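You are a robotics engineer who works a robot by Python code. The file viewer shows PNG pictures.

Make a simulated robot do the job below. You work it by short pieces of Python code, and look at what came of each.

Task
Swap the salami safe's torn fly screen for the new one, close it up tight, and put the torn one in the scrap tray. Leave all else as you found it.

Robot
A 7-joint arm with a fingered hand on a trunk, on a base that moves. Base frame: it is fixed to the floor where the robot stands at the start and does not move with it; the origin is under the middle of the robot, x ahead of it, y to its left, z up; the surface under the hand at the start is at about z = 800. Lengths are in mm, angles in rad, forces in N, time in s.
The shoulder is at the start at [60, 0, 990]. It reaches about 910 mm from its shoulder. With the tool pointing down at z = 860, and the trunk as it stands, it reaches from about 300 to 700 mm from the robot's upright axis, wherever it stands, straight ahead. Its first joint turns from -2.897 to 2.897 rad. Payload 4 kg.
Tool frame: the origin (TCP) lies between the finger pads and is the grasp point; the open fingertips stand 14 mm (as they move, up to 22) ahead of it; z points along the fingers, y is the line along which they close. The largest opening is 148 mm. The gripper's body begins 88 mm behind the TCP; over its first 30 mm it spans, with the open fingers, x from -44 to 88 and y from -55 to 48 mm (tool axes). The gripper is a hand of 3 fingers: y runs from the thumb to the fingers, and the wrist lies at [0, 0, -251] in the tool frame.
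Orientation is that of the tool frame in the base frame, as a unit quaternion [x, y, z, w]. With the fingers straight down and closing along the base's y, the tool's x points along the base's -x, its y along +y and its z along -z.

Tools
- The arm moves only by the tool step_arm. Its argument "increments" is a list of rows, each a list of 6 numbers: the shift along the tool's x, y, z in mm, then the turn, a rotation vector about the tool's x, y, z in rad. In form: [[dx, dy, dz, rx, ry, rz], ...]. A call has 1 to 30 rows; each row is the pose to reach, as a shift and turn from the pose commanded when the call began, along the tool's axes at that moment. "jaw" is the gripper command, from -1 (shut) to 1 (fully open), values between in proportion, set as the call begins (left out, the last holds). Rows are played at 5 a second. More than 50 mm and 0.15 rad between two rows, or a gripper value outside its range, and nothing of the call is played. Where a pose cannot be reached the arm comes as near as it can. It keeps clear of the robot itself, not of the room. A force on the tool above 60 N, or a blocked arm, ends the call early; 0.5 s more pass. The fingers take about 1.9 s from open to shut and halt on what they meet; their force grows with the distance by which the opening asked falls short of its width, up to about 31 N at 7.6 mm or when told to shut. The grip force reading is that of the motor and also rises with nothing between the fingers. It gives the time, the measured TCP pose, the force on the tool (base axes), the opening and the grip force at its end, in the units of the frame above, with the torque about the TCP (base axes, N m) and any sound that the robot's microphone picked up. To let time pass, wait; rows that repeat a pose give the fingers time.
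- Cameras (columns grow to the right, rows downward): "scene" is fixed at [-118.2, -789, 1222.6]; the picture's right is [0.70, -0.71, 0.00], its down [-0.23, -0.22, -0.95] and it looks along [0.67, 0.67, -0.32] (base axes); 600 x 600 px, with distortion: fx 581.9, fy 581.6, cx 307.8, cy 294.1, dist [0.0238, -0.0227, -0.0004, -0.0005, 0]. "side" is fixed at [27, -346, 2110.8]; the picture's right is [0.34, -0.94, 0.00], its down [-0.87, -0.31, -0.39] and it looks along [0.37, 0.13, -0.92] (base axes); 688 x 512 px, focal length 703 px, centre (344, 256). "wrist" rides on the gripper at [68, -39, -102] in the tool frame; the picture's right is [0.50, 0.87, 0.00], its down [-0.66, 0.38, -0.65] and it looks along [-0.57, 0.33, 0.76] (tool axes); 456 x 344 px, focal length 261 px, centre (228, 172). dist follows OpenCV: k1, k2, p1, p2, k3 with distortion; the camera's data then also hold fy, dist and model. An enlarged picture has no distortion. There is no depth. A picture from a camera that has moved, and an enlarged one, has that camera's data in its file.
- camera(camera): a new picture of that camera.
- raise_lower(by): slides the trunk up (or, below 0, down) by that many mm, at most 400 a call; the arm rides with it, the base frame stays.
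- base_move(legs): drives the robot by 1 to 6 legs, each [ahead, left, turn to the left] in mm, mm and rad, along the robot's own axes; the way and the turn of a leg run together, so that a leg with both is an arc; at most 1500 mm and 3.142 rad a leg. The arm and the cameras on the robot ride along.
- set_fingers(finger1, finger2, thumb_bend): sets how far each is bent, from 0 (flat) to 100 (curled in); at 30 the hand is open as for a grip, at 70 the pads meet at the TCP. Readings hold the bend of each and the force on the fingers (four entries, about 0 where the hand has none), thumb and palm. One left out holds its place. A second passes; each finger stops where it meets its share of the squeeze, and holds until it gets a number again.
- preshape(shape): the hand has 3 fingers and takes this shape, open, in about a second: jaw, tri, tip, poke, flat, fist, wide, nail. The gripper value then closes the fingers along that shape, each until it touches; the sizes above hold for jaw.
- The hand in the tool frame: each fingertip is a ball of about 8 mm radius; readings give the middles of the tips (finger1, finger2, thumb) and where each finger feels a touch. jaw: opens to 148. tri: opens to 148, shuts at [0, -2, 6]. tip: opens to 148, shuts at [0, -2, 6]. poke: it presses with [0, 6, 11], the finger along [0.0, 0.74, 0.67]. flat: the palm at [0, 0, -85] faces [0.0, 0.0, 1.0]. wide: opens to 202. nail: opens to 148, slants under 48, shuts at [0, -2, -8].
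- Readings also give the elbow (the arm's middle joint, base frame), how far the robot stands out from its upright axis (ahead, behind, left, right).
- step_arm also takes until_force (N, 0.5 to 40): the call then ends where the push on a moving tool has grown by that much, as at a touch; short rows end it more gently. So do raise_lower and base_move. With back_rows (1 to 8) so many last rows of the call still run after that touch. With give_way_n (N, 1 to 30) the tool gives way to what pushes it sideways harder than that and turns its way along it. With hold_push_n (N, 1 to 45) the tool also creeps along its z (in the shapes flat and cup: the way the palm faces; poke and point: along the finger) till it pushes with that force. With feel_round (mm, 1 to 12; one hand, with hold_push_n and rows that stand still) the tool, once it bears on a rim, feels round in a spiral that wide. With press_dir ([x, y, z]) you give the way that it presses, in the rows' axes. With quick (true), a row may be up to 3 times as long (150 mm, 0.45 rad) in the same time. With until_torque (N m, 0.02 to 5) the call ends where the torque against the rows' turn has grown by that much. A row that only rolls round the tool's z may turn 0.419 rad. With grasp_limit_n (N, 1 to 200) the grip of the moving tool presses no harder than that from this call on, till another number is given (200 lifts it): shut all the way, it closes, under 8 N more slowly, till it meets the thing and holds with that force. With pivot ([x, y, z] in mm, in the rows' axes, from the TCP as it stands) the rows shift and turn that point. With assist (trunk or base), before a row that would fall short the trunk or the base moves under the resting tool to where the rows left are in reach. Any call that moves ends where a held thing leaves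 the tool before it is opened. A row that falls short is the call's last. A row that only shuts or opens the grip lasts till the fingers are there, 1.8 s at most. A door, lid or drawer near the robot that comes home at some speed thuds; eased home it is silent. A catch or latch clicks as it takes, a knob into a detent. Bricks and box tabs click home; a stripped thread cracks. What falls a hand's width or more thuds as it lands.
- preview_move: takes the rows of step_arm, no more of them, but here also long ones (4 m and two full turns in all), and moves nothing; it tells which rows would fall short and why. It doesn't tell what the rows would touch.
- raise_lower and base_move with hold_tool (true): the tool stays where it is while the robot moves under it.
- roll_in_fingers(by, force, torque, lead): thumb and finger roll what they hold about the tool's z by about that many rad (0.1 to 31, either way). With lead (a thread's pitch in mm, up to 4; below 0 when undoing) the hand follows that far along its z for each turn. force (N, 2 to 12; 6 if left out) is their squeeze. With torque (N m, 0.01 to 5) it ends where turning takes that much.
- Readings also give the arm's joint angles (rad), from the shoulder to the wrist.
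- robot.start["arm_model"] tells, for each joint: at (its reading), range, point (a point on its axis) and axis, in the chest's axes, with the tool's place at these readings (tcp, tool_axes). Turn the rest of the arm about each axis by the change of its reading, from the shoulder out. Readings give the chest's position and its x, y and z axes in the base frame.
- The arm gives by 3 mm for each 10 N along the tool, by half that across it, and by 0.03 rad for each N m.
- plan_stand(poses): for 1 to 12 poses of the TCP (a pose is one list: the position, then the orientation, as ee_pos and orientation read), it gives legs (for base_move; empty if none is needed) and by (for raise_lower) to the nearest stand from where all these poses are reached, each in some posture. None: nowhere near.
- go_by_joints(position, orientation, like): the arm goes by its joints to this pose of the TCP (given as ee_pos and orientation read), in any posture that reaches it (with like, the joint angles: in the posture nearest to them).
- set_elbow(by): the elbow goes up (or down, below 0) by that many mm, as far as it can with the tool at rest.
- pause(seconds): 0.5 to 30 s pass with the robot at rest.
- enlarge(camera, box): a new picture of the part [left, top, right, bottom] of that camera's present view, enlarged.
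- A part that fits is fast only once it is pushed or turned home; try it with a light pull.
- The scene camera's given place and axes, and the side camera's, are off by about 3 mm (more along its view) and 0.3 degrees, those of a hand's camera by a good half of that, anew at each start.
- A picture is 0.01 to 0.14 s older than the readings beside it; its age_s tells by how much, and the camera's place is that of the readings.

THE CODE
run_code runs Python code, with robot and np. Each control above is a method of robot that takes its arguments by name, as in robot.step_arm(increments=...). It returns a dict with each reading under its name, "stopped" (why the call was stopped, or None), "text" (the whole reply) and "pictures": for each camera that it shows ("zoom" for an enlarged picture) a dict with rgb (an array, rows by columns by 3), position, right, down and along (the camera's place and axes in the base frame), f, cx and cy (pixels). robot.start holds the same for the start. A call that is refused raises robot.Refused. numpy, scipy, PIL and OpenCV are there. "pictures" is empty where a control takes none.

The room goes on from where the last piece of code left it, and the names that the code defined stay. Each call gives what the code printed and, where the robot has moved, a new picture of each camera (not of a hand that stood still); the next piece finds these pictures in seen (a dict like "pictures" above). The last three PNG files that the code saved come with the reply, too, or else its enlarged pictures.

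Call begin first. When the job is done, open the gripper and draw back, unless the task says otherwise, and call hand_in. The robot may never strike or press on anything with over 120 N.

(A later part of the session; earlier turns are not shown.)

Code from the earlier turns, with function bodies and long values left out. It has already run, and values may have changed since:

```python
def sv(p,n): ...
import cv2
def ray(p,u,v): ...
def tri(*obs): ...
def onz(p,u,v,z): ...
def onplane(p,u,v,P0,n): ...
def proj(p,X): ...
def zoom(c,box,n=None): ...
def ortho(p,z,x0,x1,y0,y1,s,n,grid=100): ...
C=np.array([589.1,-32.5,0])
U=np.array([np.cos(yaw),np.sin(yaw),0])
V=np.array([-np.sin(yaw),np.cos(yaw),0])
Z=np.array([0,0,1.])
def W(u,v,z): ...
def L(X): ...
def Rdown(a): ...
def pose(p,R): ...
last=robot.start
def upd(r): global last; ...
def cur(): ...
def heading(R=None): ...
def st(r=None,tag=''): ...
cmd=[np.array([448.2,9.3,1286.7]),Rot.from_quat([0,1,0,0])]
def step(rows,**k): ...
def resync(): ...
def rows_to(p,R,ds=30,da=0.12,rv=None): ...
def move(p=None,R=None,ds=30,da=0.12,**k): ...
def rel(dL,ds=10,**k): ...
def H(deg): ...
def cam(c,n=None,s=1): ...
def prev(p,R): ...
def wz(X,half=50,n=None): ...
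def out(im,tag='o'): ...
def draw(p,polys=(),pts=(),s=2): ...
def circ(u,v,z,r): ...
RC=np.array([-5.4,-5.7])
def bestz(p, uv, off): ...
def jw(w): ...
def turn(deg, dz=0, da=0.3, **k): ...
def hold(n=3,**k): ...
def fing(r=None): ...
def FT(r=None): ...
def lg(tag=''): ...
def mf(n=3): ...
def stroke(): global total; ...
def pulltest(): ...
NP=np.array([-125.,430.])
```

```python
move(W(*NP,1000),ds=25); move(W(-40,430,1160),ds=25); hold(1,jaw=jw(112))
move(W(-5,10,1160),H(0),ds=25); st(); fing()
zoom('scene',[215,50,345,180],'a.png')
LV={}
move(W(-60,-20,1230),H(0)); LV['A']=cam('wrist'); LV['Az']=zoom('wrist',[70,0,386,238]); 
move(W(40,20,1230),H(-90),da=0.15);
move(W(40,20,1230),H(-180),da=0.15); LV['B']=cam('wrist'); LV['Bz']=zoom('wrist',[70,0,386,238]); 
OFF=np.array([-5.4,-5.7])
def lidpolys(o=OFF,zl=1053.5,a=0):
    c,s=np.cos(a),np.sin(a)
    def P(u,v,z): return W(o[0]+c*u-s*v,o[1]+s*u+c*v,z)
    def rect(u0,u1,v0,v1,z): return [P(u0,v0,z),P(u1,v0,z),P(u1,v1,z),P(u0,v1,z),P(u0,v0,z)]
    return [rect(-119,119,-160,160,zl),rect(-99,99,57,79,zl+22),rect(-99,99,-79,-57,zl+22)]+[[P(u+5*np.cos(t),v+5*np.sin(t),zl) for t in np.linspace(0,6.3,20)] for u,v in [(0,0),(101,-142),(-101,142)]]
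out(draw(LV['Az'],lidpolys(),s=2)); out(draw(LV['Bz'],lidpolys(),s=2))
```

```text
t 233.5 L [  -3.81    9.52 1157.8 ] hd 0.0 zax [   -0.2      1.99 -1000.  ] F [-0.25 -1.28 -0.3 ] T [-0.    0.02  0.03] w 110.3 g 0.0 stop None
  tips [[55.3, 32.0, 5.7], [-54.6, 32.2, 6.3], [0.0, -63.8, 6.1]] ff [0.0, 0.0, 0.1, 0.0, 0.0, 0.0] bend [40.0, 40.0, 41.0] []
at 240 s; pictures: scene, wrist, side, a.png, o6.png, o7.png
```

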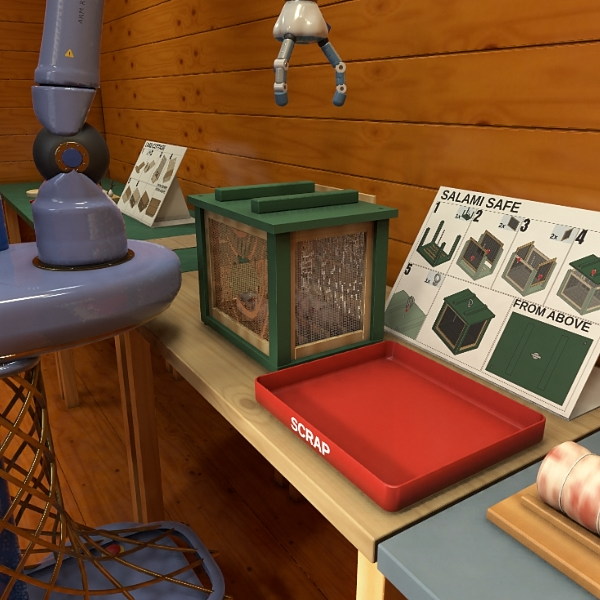

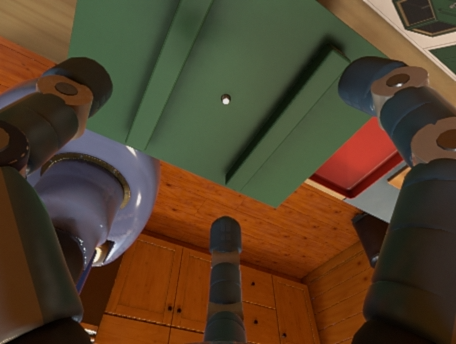

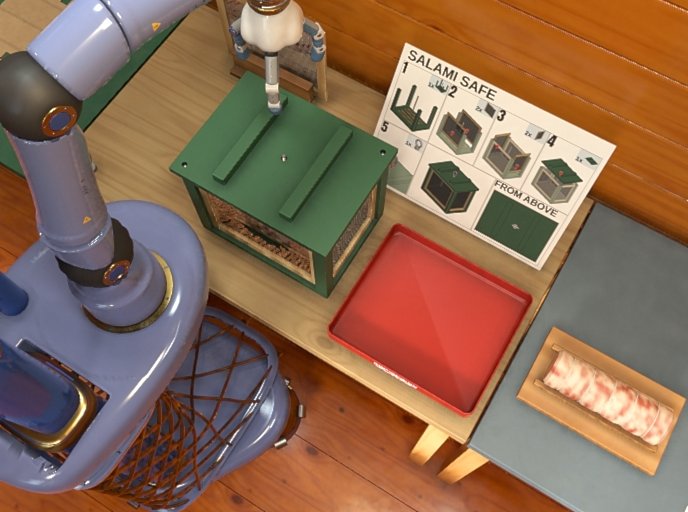

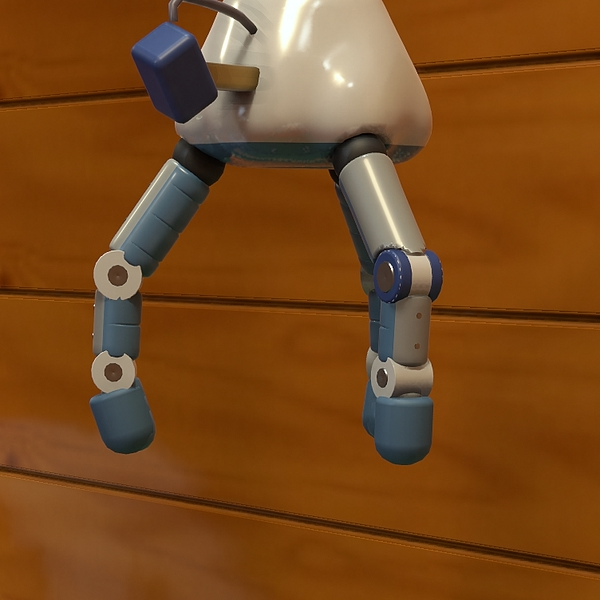

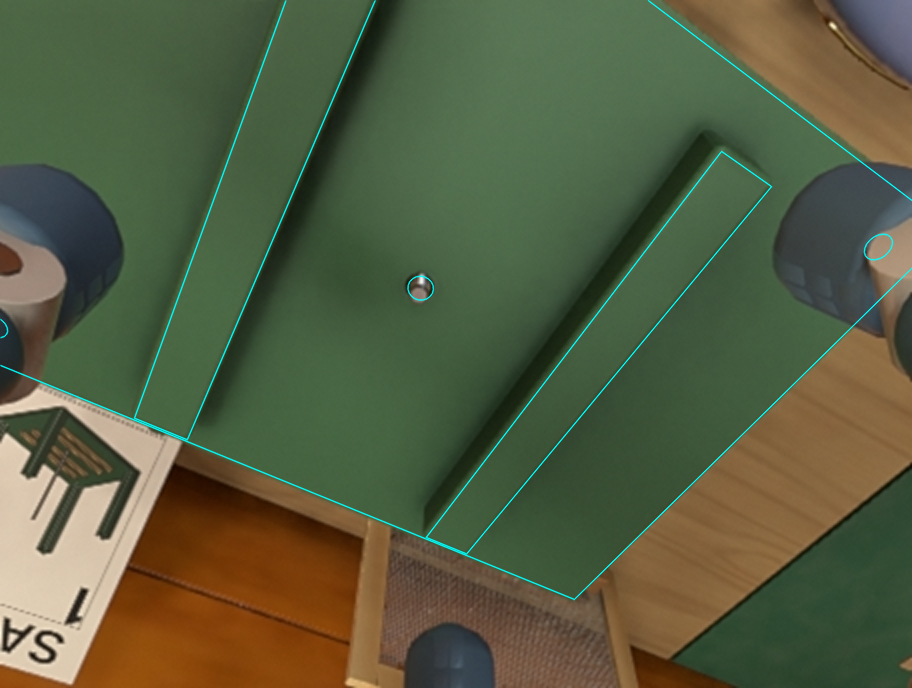

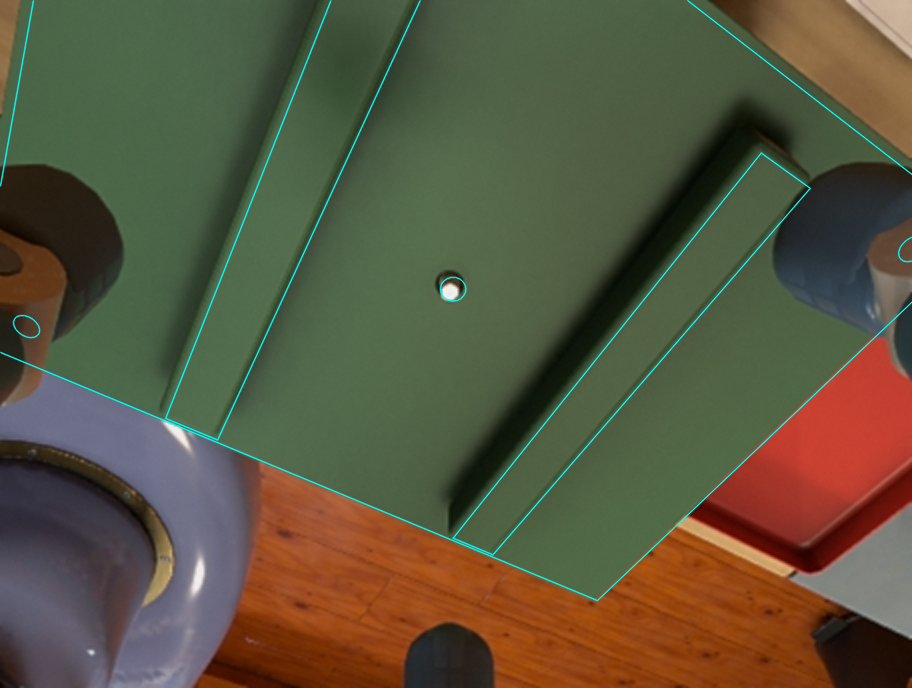

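```python
move(W(-5.4,10.3,1160),H(-90),da=0.15,jaw=jw(84)); move(W(-5.4,10.3,1160),H(0),da=0.15)
move(W(-5.4,10.3,1080),ds=15); r=move(W(-5.4,10.3,1069.8),ds=1.5,until_force=3); st(); fing()
for w in [92,97,101,105,109]:
    hold(2,jaw=jw(w),grasp_limit_n=200); f=mf(); print(w,last['width'],f); fing()
    if max(last['finger forces'])>6 or np.linalg.norm(f)>6: break
```

```text
STOP stopped in row 7: the force on the tool changed by as much as was asked; the commanded pose now lies on the row's line, as far along as the tool got
 t 249.1 L [  -3.85    8.7  1069.4 ] hd -0.2 zax [  -0.6     5.97 -999.98] F [0.27 0.16 1.1 ] T [-0.01 -0.01  0.04] w 83.8 g 0.0 stop stopped in row 7: the force on the tool changed by as much as was asked; the commanded pose now lies on the row's line, as far along as the tool got
  tips [[43.1, 25.5, 6.4], [-42.9, 25.0, 6.0], [0.1, -50.7, 6.2]] ff [0.1, 0.6, 0.0, 0.0, 0.1, 0.0] bend [47.0, 48.0, 47.0] [('touch', [None, [-45.8, 23.0, 14.7], None])]
92 92.9 [ 0.09 -0.01  0.12]
  tips [[45.7, 26.7, 5.8], [-47.4, 27.2, 6.1], [0.5, -54.0, 6.2]] ff [0.2, 0.3, 0.1, 0.1, 0.0, 0.0] bend [45.0, 45.0, 45.0] [('mean force', [0.09, -0.03, 0.12])]
97 97.2 [ 0.07 -0.16  0.02]
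  tips [[49.5, 28.2, 6.1], [-49.7, 27.9, 5.9], [0.3, -55.7, 6.0]] ff [0.1, 0.2, 0.1, 0.1, 0.1, 0.0] bend [44.0, 44.0, 44.0] [('mean force', [0.04, -0.17, 0.02])]
101 99.2 [0.03 0.21 0.37]
  tips [[50.2, 29.0, 5.8], [-50.4, 28.8, 5.6], [-0.3, -58.4, 6.0]] ff [0.1, 0.1, 0.1, 0.0, 0.0, 0.0] bend [43.0, 43.0, 44.0] [('mean force', [0.07, 0.2, 0.37])]
105 102.7 [ 0.27 -0.03  0.31]
  tips [[51.7, 29.9, 5.9], [-52.0, 30.3, 6.1], [-1.2, -60.1, 5.5]] ff [0.2, 0.1, 0.0, 0.0, 0.1, 0.0] bend [42.0, 42.0, 43.0] [('mean force', [0.26, -0.08, 0.31])]
109 107.6 [0.08 0.84 1.24]
  tips [[54.2, 29.1, 5.7], [-53.7, 29.7, 5.6], [-1.2, -60.1, 5.5]] ff [4.6, 3.8, 0.0, 0.1, 9.4, 0.1] bend [41.0, 41.0, 41.0] [('mean force', [0.25, 0.81, 1.24]), ('touch', [[59.0, 40.2, -6.5], [-58.1, 40.3, -6.8], [-0.2, -69.9, -7.2]])]
at 258 s; pictures: scene, wrist, side
```

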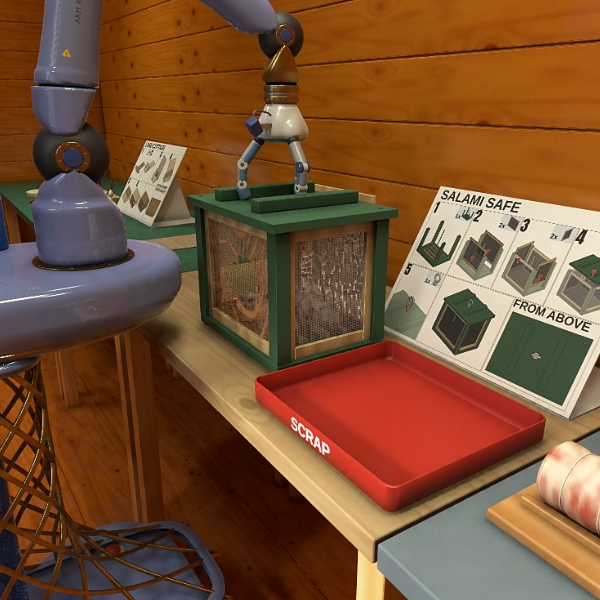

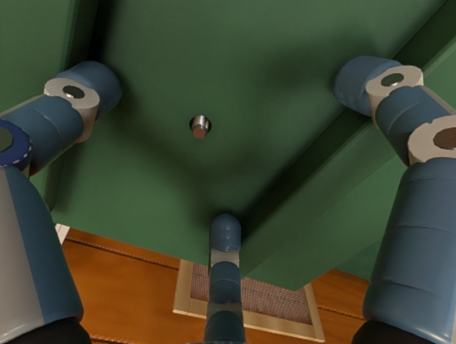

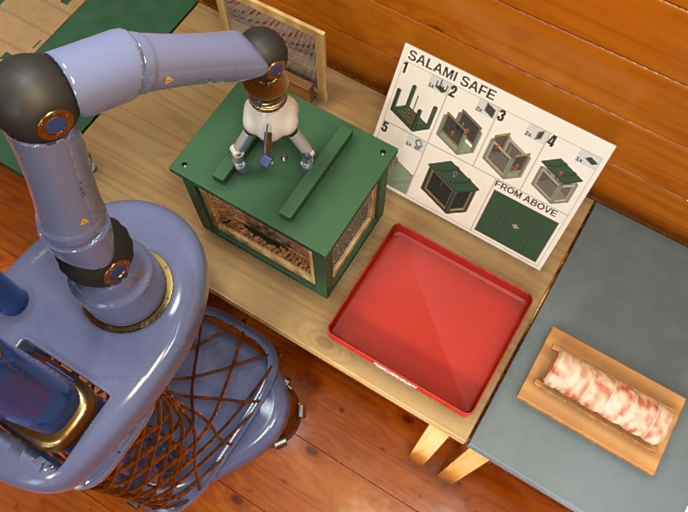

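```python
for w in [113,117,121]:
    hold(2,jaw=jw(w)); f=mf(); print(w,last['width'],f); fing()
    if max(last['finger forces'])>24 or np.linalg.norm(f)>8: break
LIDW=w
LG0=cmd[0].copy(),cmd[1]
for i in range(6):
    rel([0,0,1.2]); f=mf(); print(L(cmd[0]),L(last['ee_pos']),f,last['wrist_torque'],last['finger forces'],last.get('touch'))
    if f[2]<-14: break
zoom('scene',[180,140,410,290],'a.png')
```

```text
113 107.0 [-0.9   0.22 -0.01]
  tips [[55.6, 29.0, 6.2], [-54.7, 29.9, 6.2], [0.2, -61.2, 5.6]] ff [13.4, 11.2, 0.0, 0.0, 24.0, 0.1] bend [40.0, 40.0, 42.0] [('mean force', [-0.84, 0.4, -0.01]), ('touch', [[58.7, 40.4, -5.5], [-59.1, 40.0, -6.8], [0.2, -69.3, -8.3]])]
117 110.3 [-0.67 -3.06  0.27]
  tips [[57.8, 33.4, 5.6], [-58.3, 33.0, 6.3], [-0.6, -58.5, 5.8]] ff [21.2, 18.8, 0.0, 0.0, 36.8, 0.0] bend [38.0, 38.0, 42.0] [('mean force', [-1.28, -2.86, 0.27]), ('touch', [[61.2, 42.8, -6.7], [-60.9, 42.4, -7.7], [0.1, -67.7, -7.1]])]
[  -3.85    8.7  1070.6 ] [  -5.41    8.37 1069.3 ] [-1.16 -2.89 -2.47] [-0.05, 0.06, 0.02] [21.2, 17.3, 0.0, 0.1, 36.0, 0.0] [[60.9, 41.9, -6.5], [-60.4, 42.0, -7.4], [0.1, -68.6, -6.8]]
[  -3.85    8.7  1071.8 ] [  -5.2     8.32 1069.4 ] [-1.25 -3.14 -4.62] [0.0, 0.0, 0.0] [20.7, 18.2, 0.0, 0.1, 35.4, 0.0] [[60.8, 42.6, -6.7], [-61.2, 42.8, -7.0], [0.3, -67.5, -7.1]]
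[  -3.85    8.7  1073.  ] [  -5.22    8.42 1069.8 ] [ 0.23 -4.42 -6.72] [-0.04, 0.0, 0.03] [20.6, 18.3, 0.1, 0.1, 34.4, 0.1] [[61.1, 42.7, -6.9], [-61.3, 41.8, -7.3], [0.0, -68.0, -6.6]]
WARN off by [-1.5 -0.5 -4.8] time: 271.1
ee_pos: [585.6, -23.7, 1069.4]
orientation: [0.103, 0.995, 0.001, -0.001]
wrist_force: [0.4, -4.6, -7.3]
wrist_torque: [-0.01, 0.0, 0.01]
width: 110.2
grasp_force: 0.0
shape: jaw
bend: [38.0, 38.0, 42.0]
finger forces: [20.4, 18.2, 0.1, 0.0, 34.2, 0.0]
fingertips: [[57.8, 33.4, 5.6], [-5
[  -3.85    8.7  1074.2 ] [  -5.12    7.93 1069.4 ] [ 0.19 -4.38 -6.82] [-0.06, -0.02, 0.05] [20.8, 17.6, 0.0, 0.1, 34.0, 0.0] [[61.2, 42.8, -6.7], [-60.8, 41.2, -6.6], [-0.3, -68.1, -7.2]]
[  -3.85    8.7  1075.4 ] [  -3.79    8.92 1072.8 ] [ 0.73 -4.38 -6.71] [-0.03, -0.02, 0.03] [20.1, 18.0, 0.0, 0.0, 33.6, 0.1] [[60.9, 42.0, -7.2], [-61.0, 41.5, -7.4], [0.7, -68.9, -7.2]]
WARN off by [-1.7  0.9 -4.9] time: 273.9
ee_pos: [585.4, -22.3, 1071.7]
orientation: [0.103, 0.995, 0.001, -0.002]
wrist_force: [-0.5, -5.6, -6.6]
wrist_torque: [0.01, -0.01, 0.03]
width: 110.5
grasp_force: 0.1
shape: jaw
bend: [38.0, 38.0, 42.0]
finger forces: [20.5, 17.9, 0.0, 0.0, 33.5, 0.0]
fingertips: [[57.8, 33.4, 5.6], [
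[  -3.85    8.7  1076.6 ] [  -5.7     9.24 1071.7 ] [ 0.27 -4.51 -6.47] [-0.05, -0.01, 0.01] [20.3, 17.8, 0.0, 0.0, 33.6, 0.0] [[61.3, 41.5, -6.9], [-60.6, 42.0, -6.9], [-0.2, -68.6, -7.1]]
at 275 s; pictures: scene, wrist, side, a.png
```

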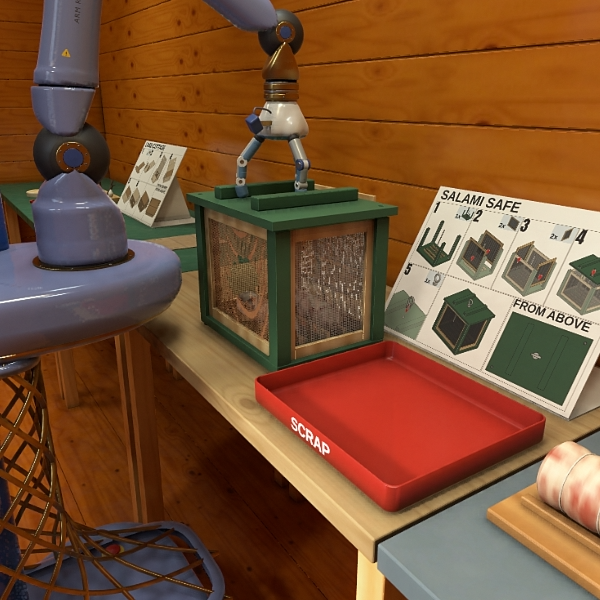

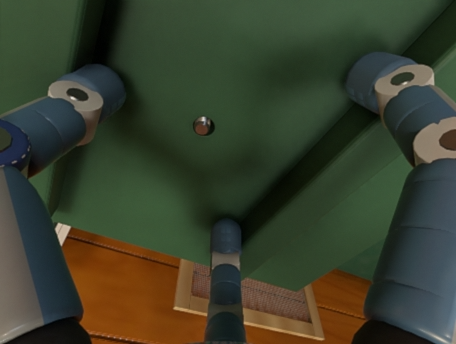

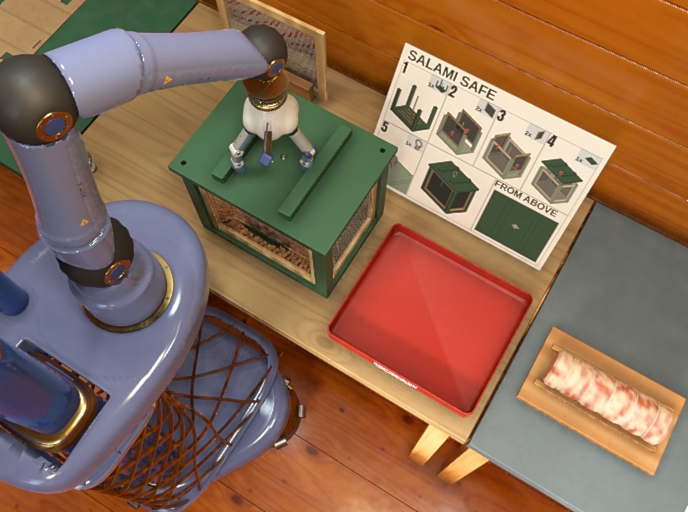

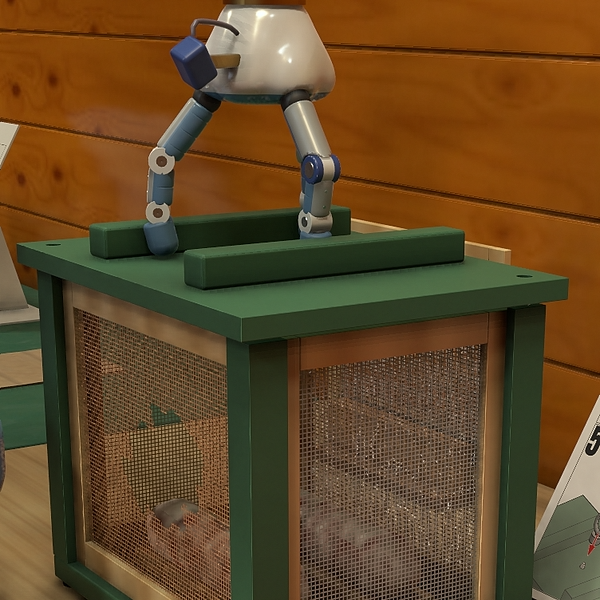

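```python
rel([0,-1.5,0]); print(mf(),last['finger forces'])
LW0=cam('wrist')
for i in range(4):
    r=rel([0,0,4],ds=2); f=mf(); print(L(cmd[0]),L(last['ee_pos']),f,last['finger forces'],last.get('touch'),r['stopped'])
    if f[2]<-10 or f[2]>-5: break
LW1=cam('wrist')
upd(robot.pause(seconds=8)); print(last['mean force'],last['finger forces'],last.get('touch'),last['fingertips'])
LW2=cam('wrist')
zoom('scene',[180,140,410,290],'a.png')
LIDUP_D=zoom('side',[160,60,410,300],'b.png')
```

```text
[-0.3  -0.95 -5.36] [19.2, 16.5, 0.1, 0.0, 34.7, 0.1]
[  -3.85    7.2  1080.6 ] [  -4.53    7.54 1078.3 ] [-0.    0.12 -5.38] [18.3, 16.6, 0.0, 0.0, 34.3, 0.0] [[60.7, 42.7, -6.1], [-61.4, 42.3, -6.8], [-0.5, -67.6, -7.2]] None
WARN off by [-1.    2.07 -3.6 ] time: 280.8
ee_pos: [585.8, -22.6, 1081.0]
orientation: [0.103, 0.995, 0.003, 0.0]
wrist_force: [-0.3, 0.2, -4.9]
wrist_torque: [0.08, 0.02, 0.0]
width: 109.5
grasp_force: 0.0
shape: jaw
bend: [38.0, 38.0, 42.0]
finger forces: [18.3, 16.0, 0.0, 0.0, 34.1, 0.1]
fingertips: [[58.4, 34.2, 6.0], [-58.1,
[  -3.85    7.2  1084.6 ] [  -5.22    8.92 1081.  ] [ 0.05  0.18 -5.42] [18.6, 15.8, 0.1, 0.1, 34.1, 0.0] [[61.2, 42.8, -6.2], [-61.3, 41.4, -7.0], [-0.3, -68.6, -7.2]] None
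[  -3.85    7.2  1088.6 ] [  -4.24    9.13 1085.8 ] [ 0.06  0.07 -5.43] [18.5, 15.5, 0.0, 0.0, 33.5, 0.0] [[61.0, 42.1, -5.9], [-61.3, 42.0, -5.8], [-0.8, -68.3, -6.1]] None
[  -3.85    7.2  1092.6 ] [  -4.62    7.01 1089.4 ] [-0.06  0.18 -5.68] [17.3, 15.9, 0.1, 0.0, 32.8, 0.0] [[60.7, 41.8, -6.2], [-61.4, 42.3, -6.2], [-0.5, -68.3, -6.3]] None
[0.03, 0.12, -5.48] [16.6, 15.0, 0.0, 0.0, 31.5, 0.0] [[60.8, 41.8, -6.3], [-60.6, 42.0, -5.7], [0.7, -68.7, -7.3]] [[57.0, 32.4, 5.7], [-56.6, 32.6, 5.7], [-0.6, -58.5, 5.8]]
at 294 s; pictures: scene, wrist, side, a.png, b.png
```

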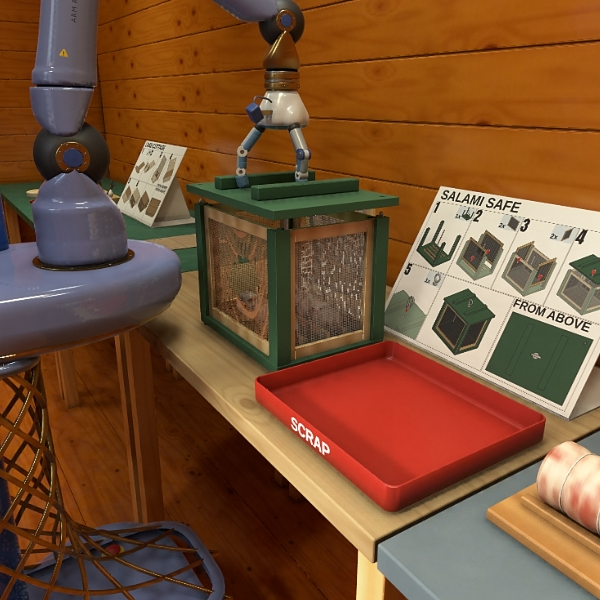

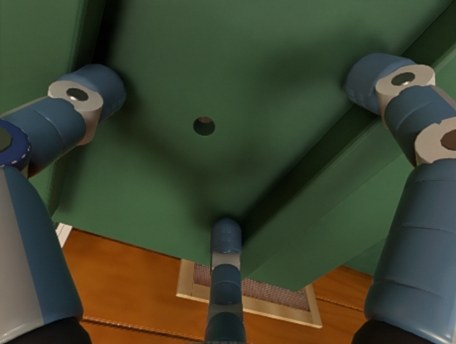

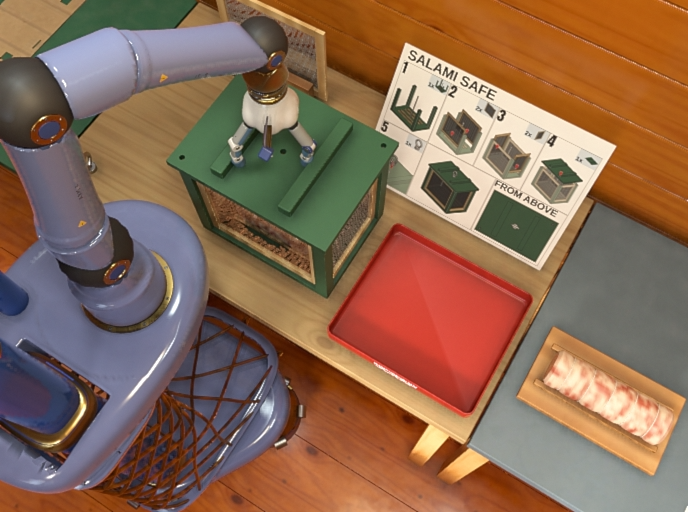

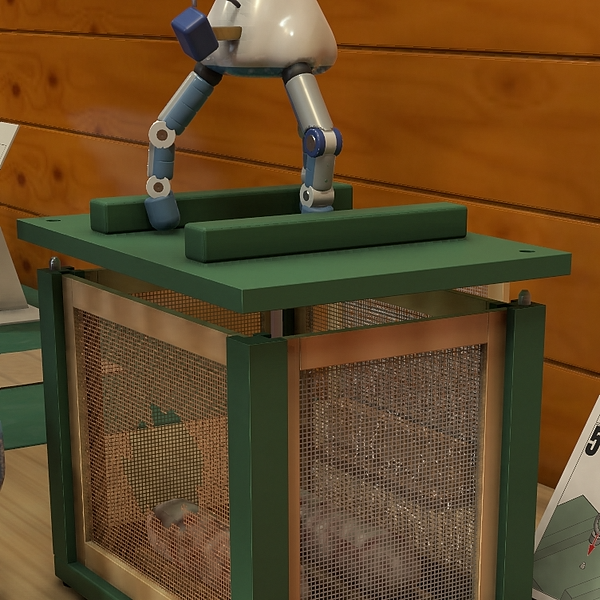

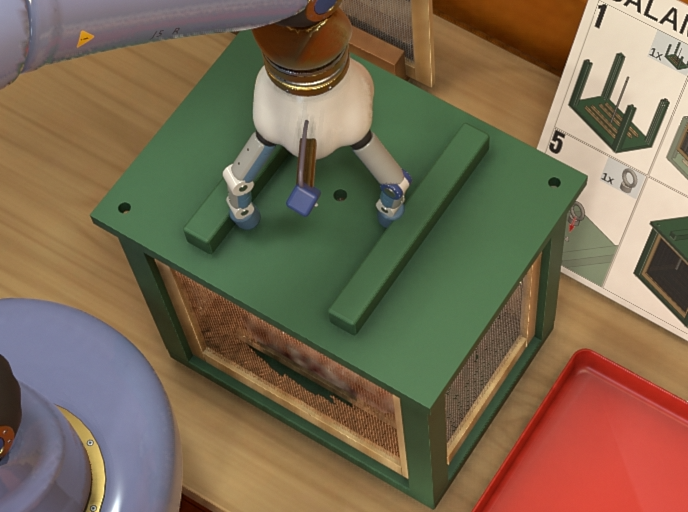

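```python
LP=np.array([55.,335.+13])
def chk(tag=''):
    print(tag,L(last['ee_pos']),last['wrist_force'],last['finger forces'],last.get('touch'),last['stopped'])
    assert not last['stopped'] and last['finger forces'][4]>18
move(W(-4,7.2,1120),H(0),ds=7); chk()
def smooth(p,R=None,vmax=22,**k):
    R=R or cmd[1]; p0,R0=cmd
    d=R0.inv().apply(np.array(p)-p0); rv=(R0.inv()*R).as_rotvec()
    n=int(min(30,max(3,np.ceil(np.linalg.norm(d)*1.57/vmax),np.ceil(np.linalg.norm(rv)*1.57/0.12))))
    s=[(1-np.cos(np.pi*i/n))/2 for i in range(1,n+1)]
    r=step([list(d*x)+list(rv*x) for x in s],**k)
    if r['stopped']: print('STOP',r['stopped'])
    return r
smooth(W(*LP,1120)); chk()
smooth(W(*LP,850)); chk()
r=move(W(*LP,822),ds=2,until_force=5); st(); fing()
```

```text
[  -4.46    8.68 1117.6 ] [-0.3, -0.1, -5.5] [16.1, 16.0, 0.0, 0.0, 31.6, 0.0] [[59.2, 41.4, -5.3], [-60.7, 43.3, -6.2], [0.1, -68.7, -6.4]] None
 [  53.27  349.11 1114.8 ] [0.1, 0.3, -5.2] [15.0, 14.5, 0.0, 0.0, 29.2, 0.1] [[60.0, 42.4, -5.4], [-59.3, 41.8, -5.4], [0.0, -68.7, -6.1]] None
 [ 54.04 348.86 844.9 ] [-0.2, 0.4, -4.9] [14.5, 14.0, 0.0, 0.1, 28.3, 0.0] [[60.0, 41.5, -5.6], [-60.4, 42.0, -6.4], [0.2, -68.0, -5.4]] None
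STOP stopped in row 11: the force on the tool changed by as much as was asked; the commanded pose now lies on the row's line, as far along as the tool got
 t 309.4 L [ 51.79 348.39 831.7 ] hd 0.2 zax [  -6.59    5.34 -999.96] F [-0.78 -0.16  1.6 ] T [0.07 0.09 0.  ] w 110.1 g 0.0 stop stopped in row 11: the force on the tool changed by as much as was asked; the commanded pose now lies on the row's line, as far along as the tool got
  tips [[57.1, 32.9, 6.7], [-57.5, 32.8, 6.0], [0.1, -59.0, 5.0]] ff [16.3, 14.4, 0.0, 0.0, 29.8, 0.0] bend [38.0, 38.0, 42.0] [('touch', [[60.4, 42.2, -5.1], [-59.9, 42.0, -5.1], [0.6, -67.6, -4.8]])]
at 310 s; pictures: scene, wrist, side
```

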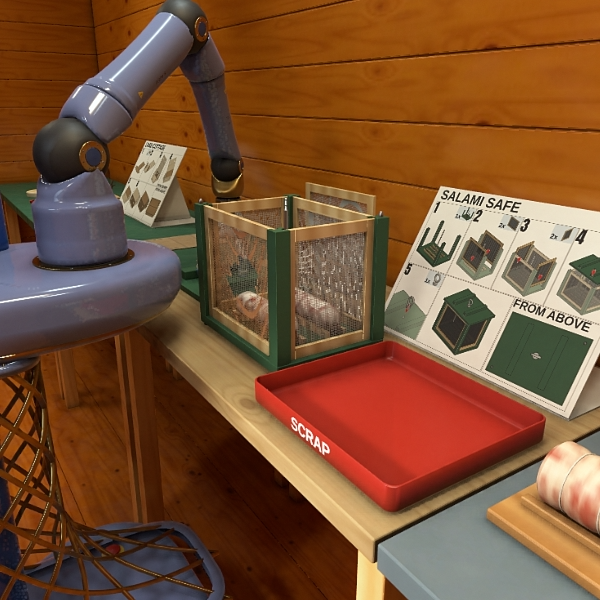

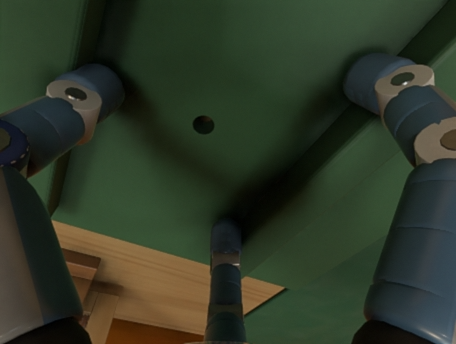

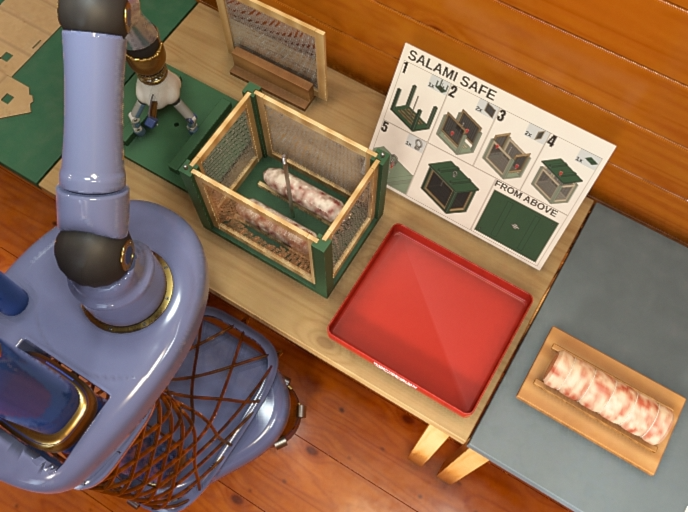

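```python
hold(3,jaw=jw(100)); hold(2,jaw=jw(84)); fing()
LID_REST=cam('wrist'); LID_REST_POSE=(cmd[0].copy(),cmd[1]); 
move(W(*LP,900),H(0),ds=12); LID_REST2=cam('wrist')
move(W(*LP,1200),ds=30,jaw=1)
OPEN_D=zoom('side',[170,70,410,300],'a.png'); OPEN_S=zoom('scene',[180,160,410,390],'b.png')
move(W(-20,0,1200),H(-90),ds=25); cam('wrist','c.png',2); st(); print(last['joint angles'])
```

```text
tips [[42.9, 25.1, 6.3], [-43.4, 24.3, 6.6], [0.9, -50.4, 5.4]] ff [0.0, 0.0, 0.0, 0.0, 0.1, 0.1] bend [47.0, 48.0, 47.0] [('mean force', [0.06, -0.05, -0.16])]
WARN off by [-0.72  3.84  1.8 ] time: 320.9
ee_pos: [568.8, -24.6, 1201.8]
orientation: [0.777, 0.629, 0.002, 0.006]
wrist_force: [0.5, 0.0, 0.6]
wrist_torque: [-0.02, 0.05, 0.02]
width: 147.1
grasp_force: 0.0
shape: jaw
bend: [30.0, 30.0, 30.0]
finger forces: [0.0, 0.0, 0.0, 0.0, 0.0, 0.0]
fingertips: [[71.4, 41.3, 6.2], [-70.8, 
 t 320.9 L [ -21.48    3.61 1201.8 ] hd -90.3 zax [  11.82   -4.5  -999.92] F [0.49 0.1  0.6 ] T [-0.03  0.04  0.02] w 147.1 g 0.0 stop None
[0.182, -0.117, -0.154, 1.873, -0.021, 1.372, -0.326]
at 321 s; pictures: scene, wrist, side, a.png, b.png, c.png
```

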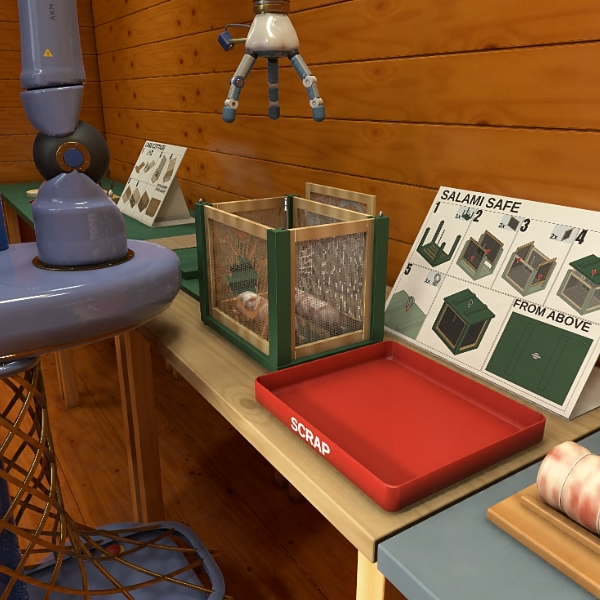

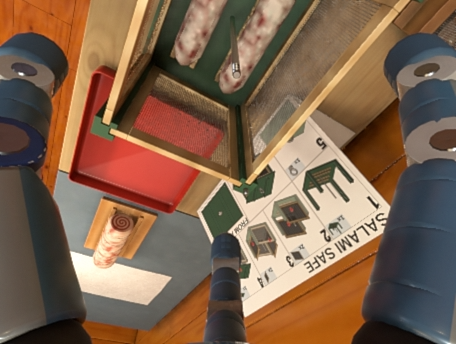

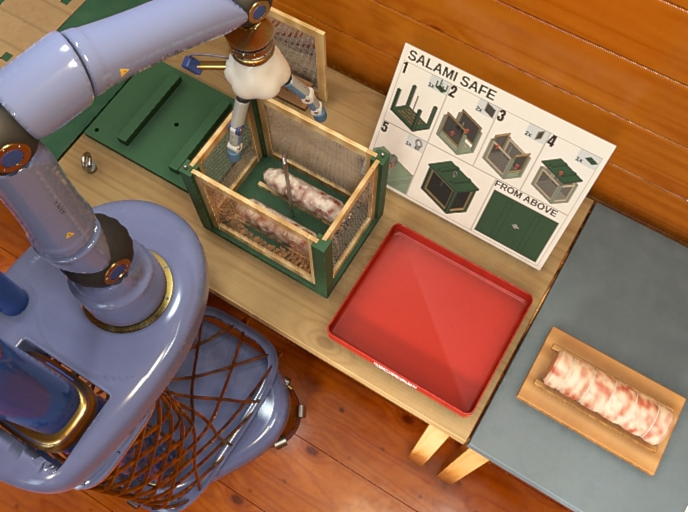

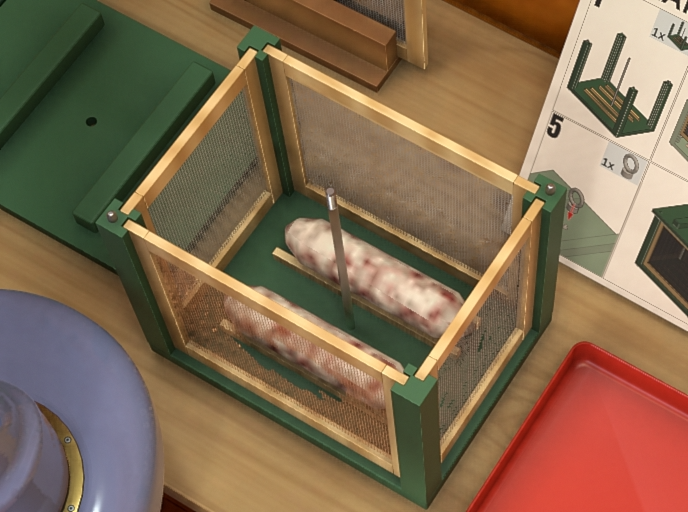

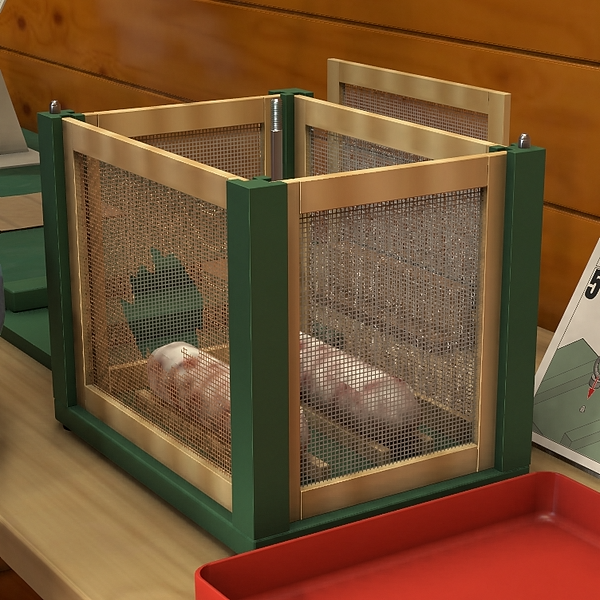

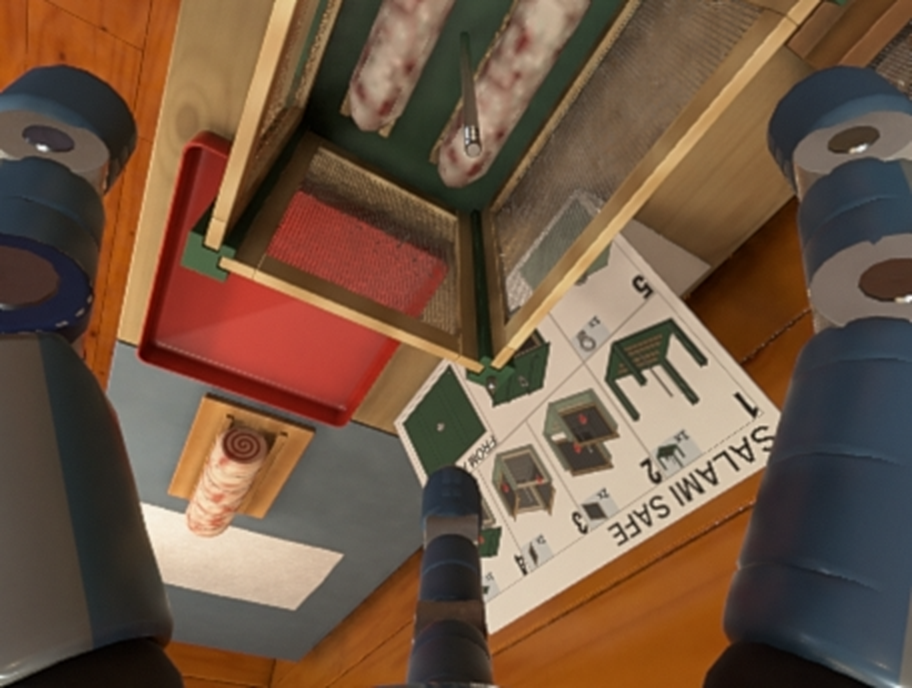

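```python
ZT=1041.5
move(W(-105,-110,1100),H(-90),ds=20); hold(3); st()
PR1=wz(W(-105,-140,ZT),36)
move(W(-105,-120,1100),H(-150),ds=20); hold(3); st()
PR2=wz(W(-105,-140,ZT),36)
move(W(-105,110,1130),H(-60),ds=20);move(W(-105,120,1100),H(30),ds=20); hold(3); st(); print(last['joint angles'])
PL1=wz(W(-105,130,ZT),36)
def grid(p,z,u0,u1,v0,v1,s=12,g=5):
    us=np.arange(u1,u0,-1/s);vs=np.arange(v1,v0,-1/s)
    A,B=np.meshgrid(us,vs,indexing='ij')
    Q=C+A[...,None]*U+B[...,None]*V+z*Z-np.array(p['position'])
    zz=Q@np.array(p['along']);x=(Q@np.array(p['right']))/zz*p['f']+p['cx']-0.5;y=(Q@np.array(p['down']))/zz*p['f']+p['cy']-0.5
    im=np.ascontiguousarray(cv2.remap(np.asarray(p['rgb']).astype('uint8'),x.astype('float32'),y.astype('float32'),cv2.INTER_CUBIC))
    im=(255*(im/255.)**0.75).astype('uint8')
    for a in np.arange(np.ceil(u0/g)*g,u1,g):
        r=int(round((u1-a)*s)); cv2.putText(im,str(int(a)),(2,r+4),0,0.4,(255,255,255),1)
        for b in np.arange(np.ceil(v0/g)*g,v1,g):
            c=int(round((v1-b)*s)); cv2.circle(im,(c,r),1,(0,255,255),-1)
    for b in np.arange(np.ceil(v0/g)*g,v1,g):
        c=int(round((v1-b)*s)); cv2.putText(im,str(int(b)),(c-14,12),0,0.4,(255,255,255),1)
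    return im
out(np.hstack([grid(PR1,ZT,-125,-80,-165,-120),grid(PR2,ZT,-125,-80,-165,-120)])); out(grid(PL1,ZT,-125,-80,110,155)); out(draw(PL1))
```

```text
t 323.8 L [-106.73 -107.74 1102.8 ] hd -90.2 zax [  12.1   -7.3 -999.9] F [0.45 0.81 0.3 ] T [ 0.01  0.01 -0.01] w 147.1 g 0.1 stop None
 t 326.7 L [-106.   -117.69 1102.7 ] hd -150.2 zax [   0.96   -8.19 -999.97] F [ 0.26 -0.76 -0.6 ] T [-0.02  0.01 -0.02] w 147.1 g 0.1 stop None
WARN off by [-1.64  3.66 -0.8 ] time: 330.0
ee_pos: [507.0, 100.2, 1129.2]
orientation: [0.586, 0.81, -0.006, 0.005]
wrist_force: [0.1, -0.1, 0.4]
wrist_torque: [0.01, 0.01, -0.03]
width: 147.1
grasp_force: 0.0
shape: jaw
bend: [30.0, 30.0, 30.0]
finger forces: [0.0, 0.0, 0.0, 0.0, 0.0, 0.0]
fingertips: [[71.4, 41.3, 6.2], [-70.8,
 t 333.9 L [-105.47  121.91 1100.4 ] hd 29.7 zax [   0.96   -8.19 -999.97] F [-0.67  0.78 -0.1 ] T [-0.02  0.04 -0.01] w 147.1 g 0.0 stop None
[-0.447, -0.384, -0.316, 2.407, -0.141, 1.103, -1.876]
at 334 s; pictures: scene, wrist, side, o8.png, o9.png, o10.png
```

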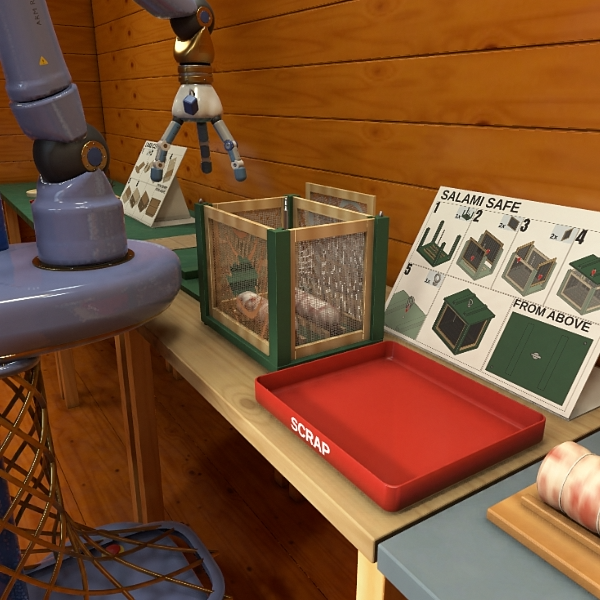

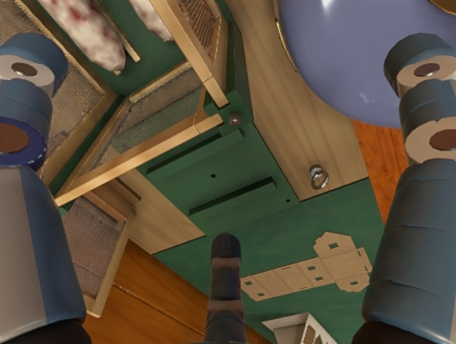

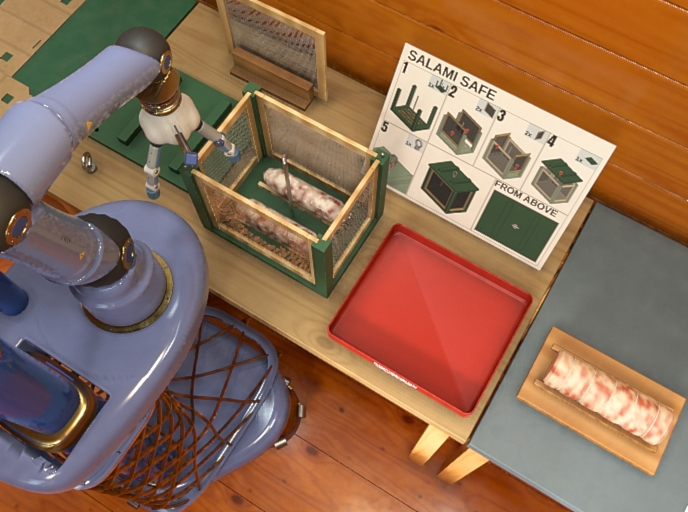

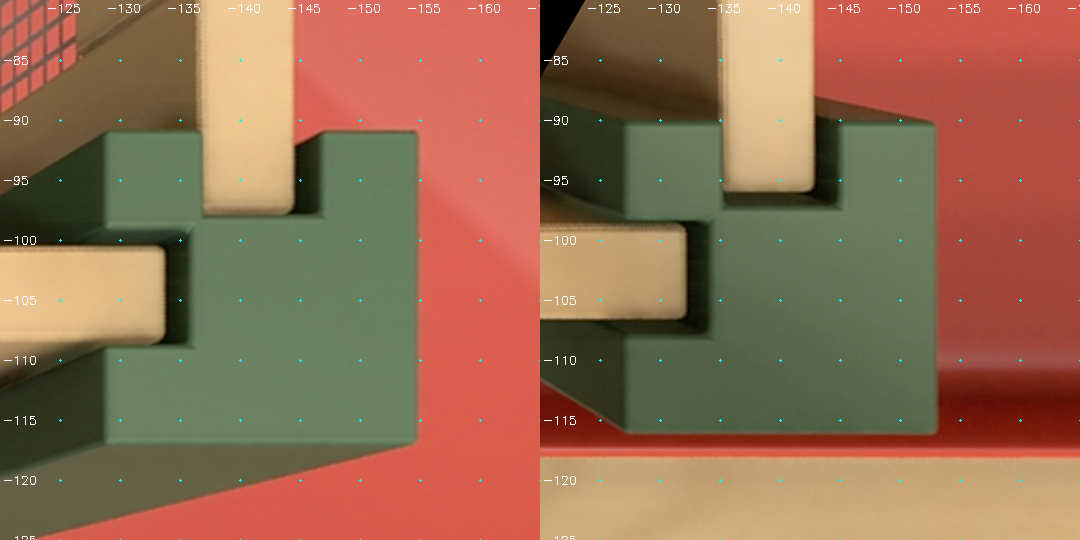

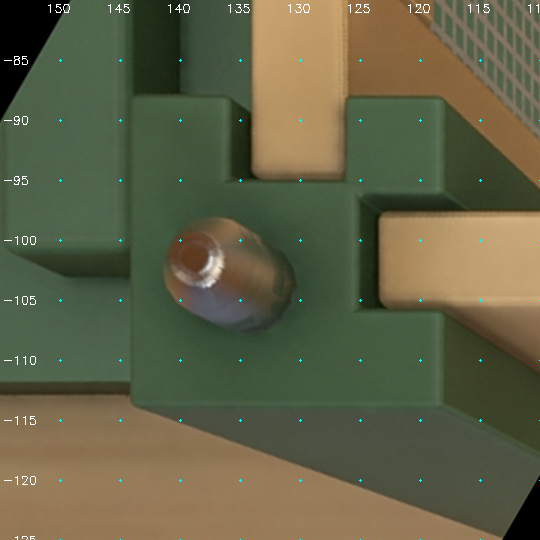

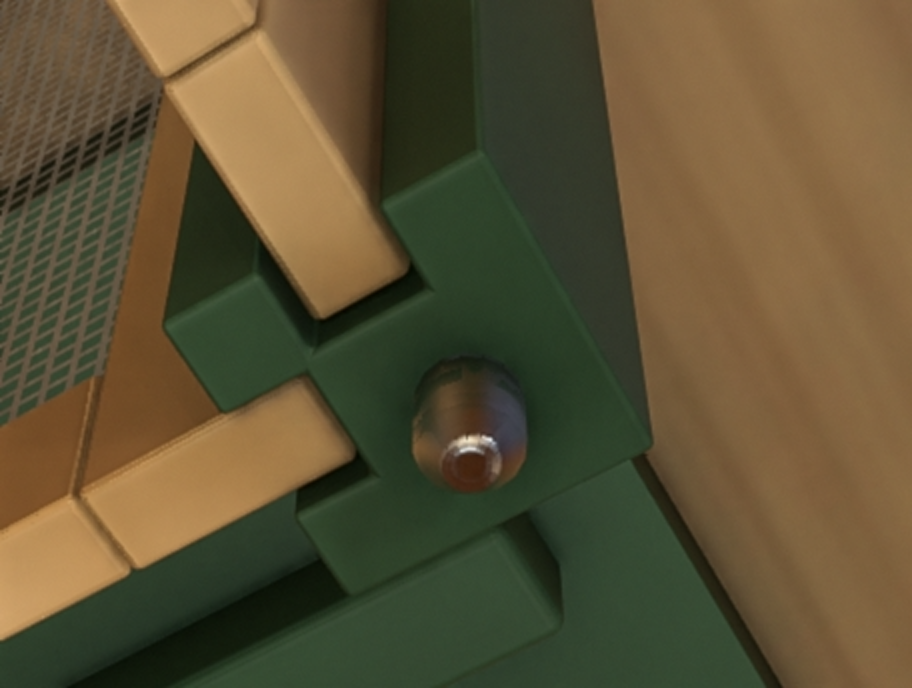

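```python
move(W(-105,60,1150),H(-40),ds=20); move(W(-60,-200,1150),H(-120),ds=25); hold(3); st()
T1=cam('wrist','a.png',2)
move(W(-40,-330,1100),H(-120),ds=25); hold(3); st(); T2=cam('wrist','b.png',2)
TD=zoom('side',[315,210,545,425],'c.png')
```

```text
WARN off by [-0.81  3.43  3.  ] time: 339.4
ee_pos: [488.9, -212.7, 1153.0]
orientation: [0.913, 0.408, -0.003, 0.003]
wrist_force: [0.2, 0.3, -0.8]
wrist_torque: [0.04, 0.03, 0.0]
width: 147.1
grasp_force: 0.1
shape: jaw
bend: [30.0, 30.0, 30.0]
finger forces: [0.0, 0.1, 0.0, 0.1, 0.0, 0.0]
fingertips: [[71.4, 41.3, 6.2], [-70.8,
 t 340.1 L [ -62.06 -197.53 1154.4 ] hd -120.1 zax [   6.57  -12.52 -999.9 ] F [ 0.51  0.   -0.1 ] T [ 0.04 -0.02 -0.01] w 147.1 g 0.0 stop None
WARN off by [-2.38  3.29  4.  ] time: 341.8
ee_pos: [480.5, -344.2, 1104.0]
orientation: [0.913, 0.408, -0.001, 0.005]
wrist_force: [0.8, -0.7, 0.2]
wrist_torque: [-0.05, 0.02, -0.03]
width: 147.1
grasp_force: 0.0
shape: jaw
bend: [30.0, 30.0, 30.0]
finger forces: [0.0, 0.0, 0.0, 0.0, 0.1, 0.0]
fingertips: [[71.4, 41.3, 6.2], [-70
 t 342.5 L [ -42.91 -327.66 1104.3 ] hd -120.1 zax [   6.57  -12.52 -999.9 ] F [0.27 1.18 0.3 ] T [-0.02 -0.01 -0.01] w 147.1 g 0.0 stop None
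at 343 s; pictures: scene, wrist, side, a.png, b.png, c.png
```

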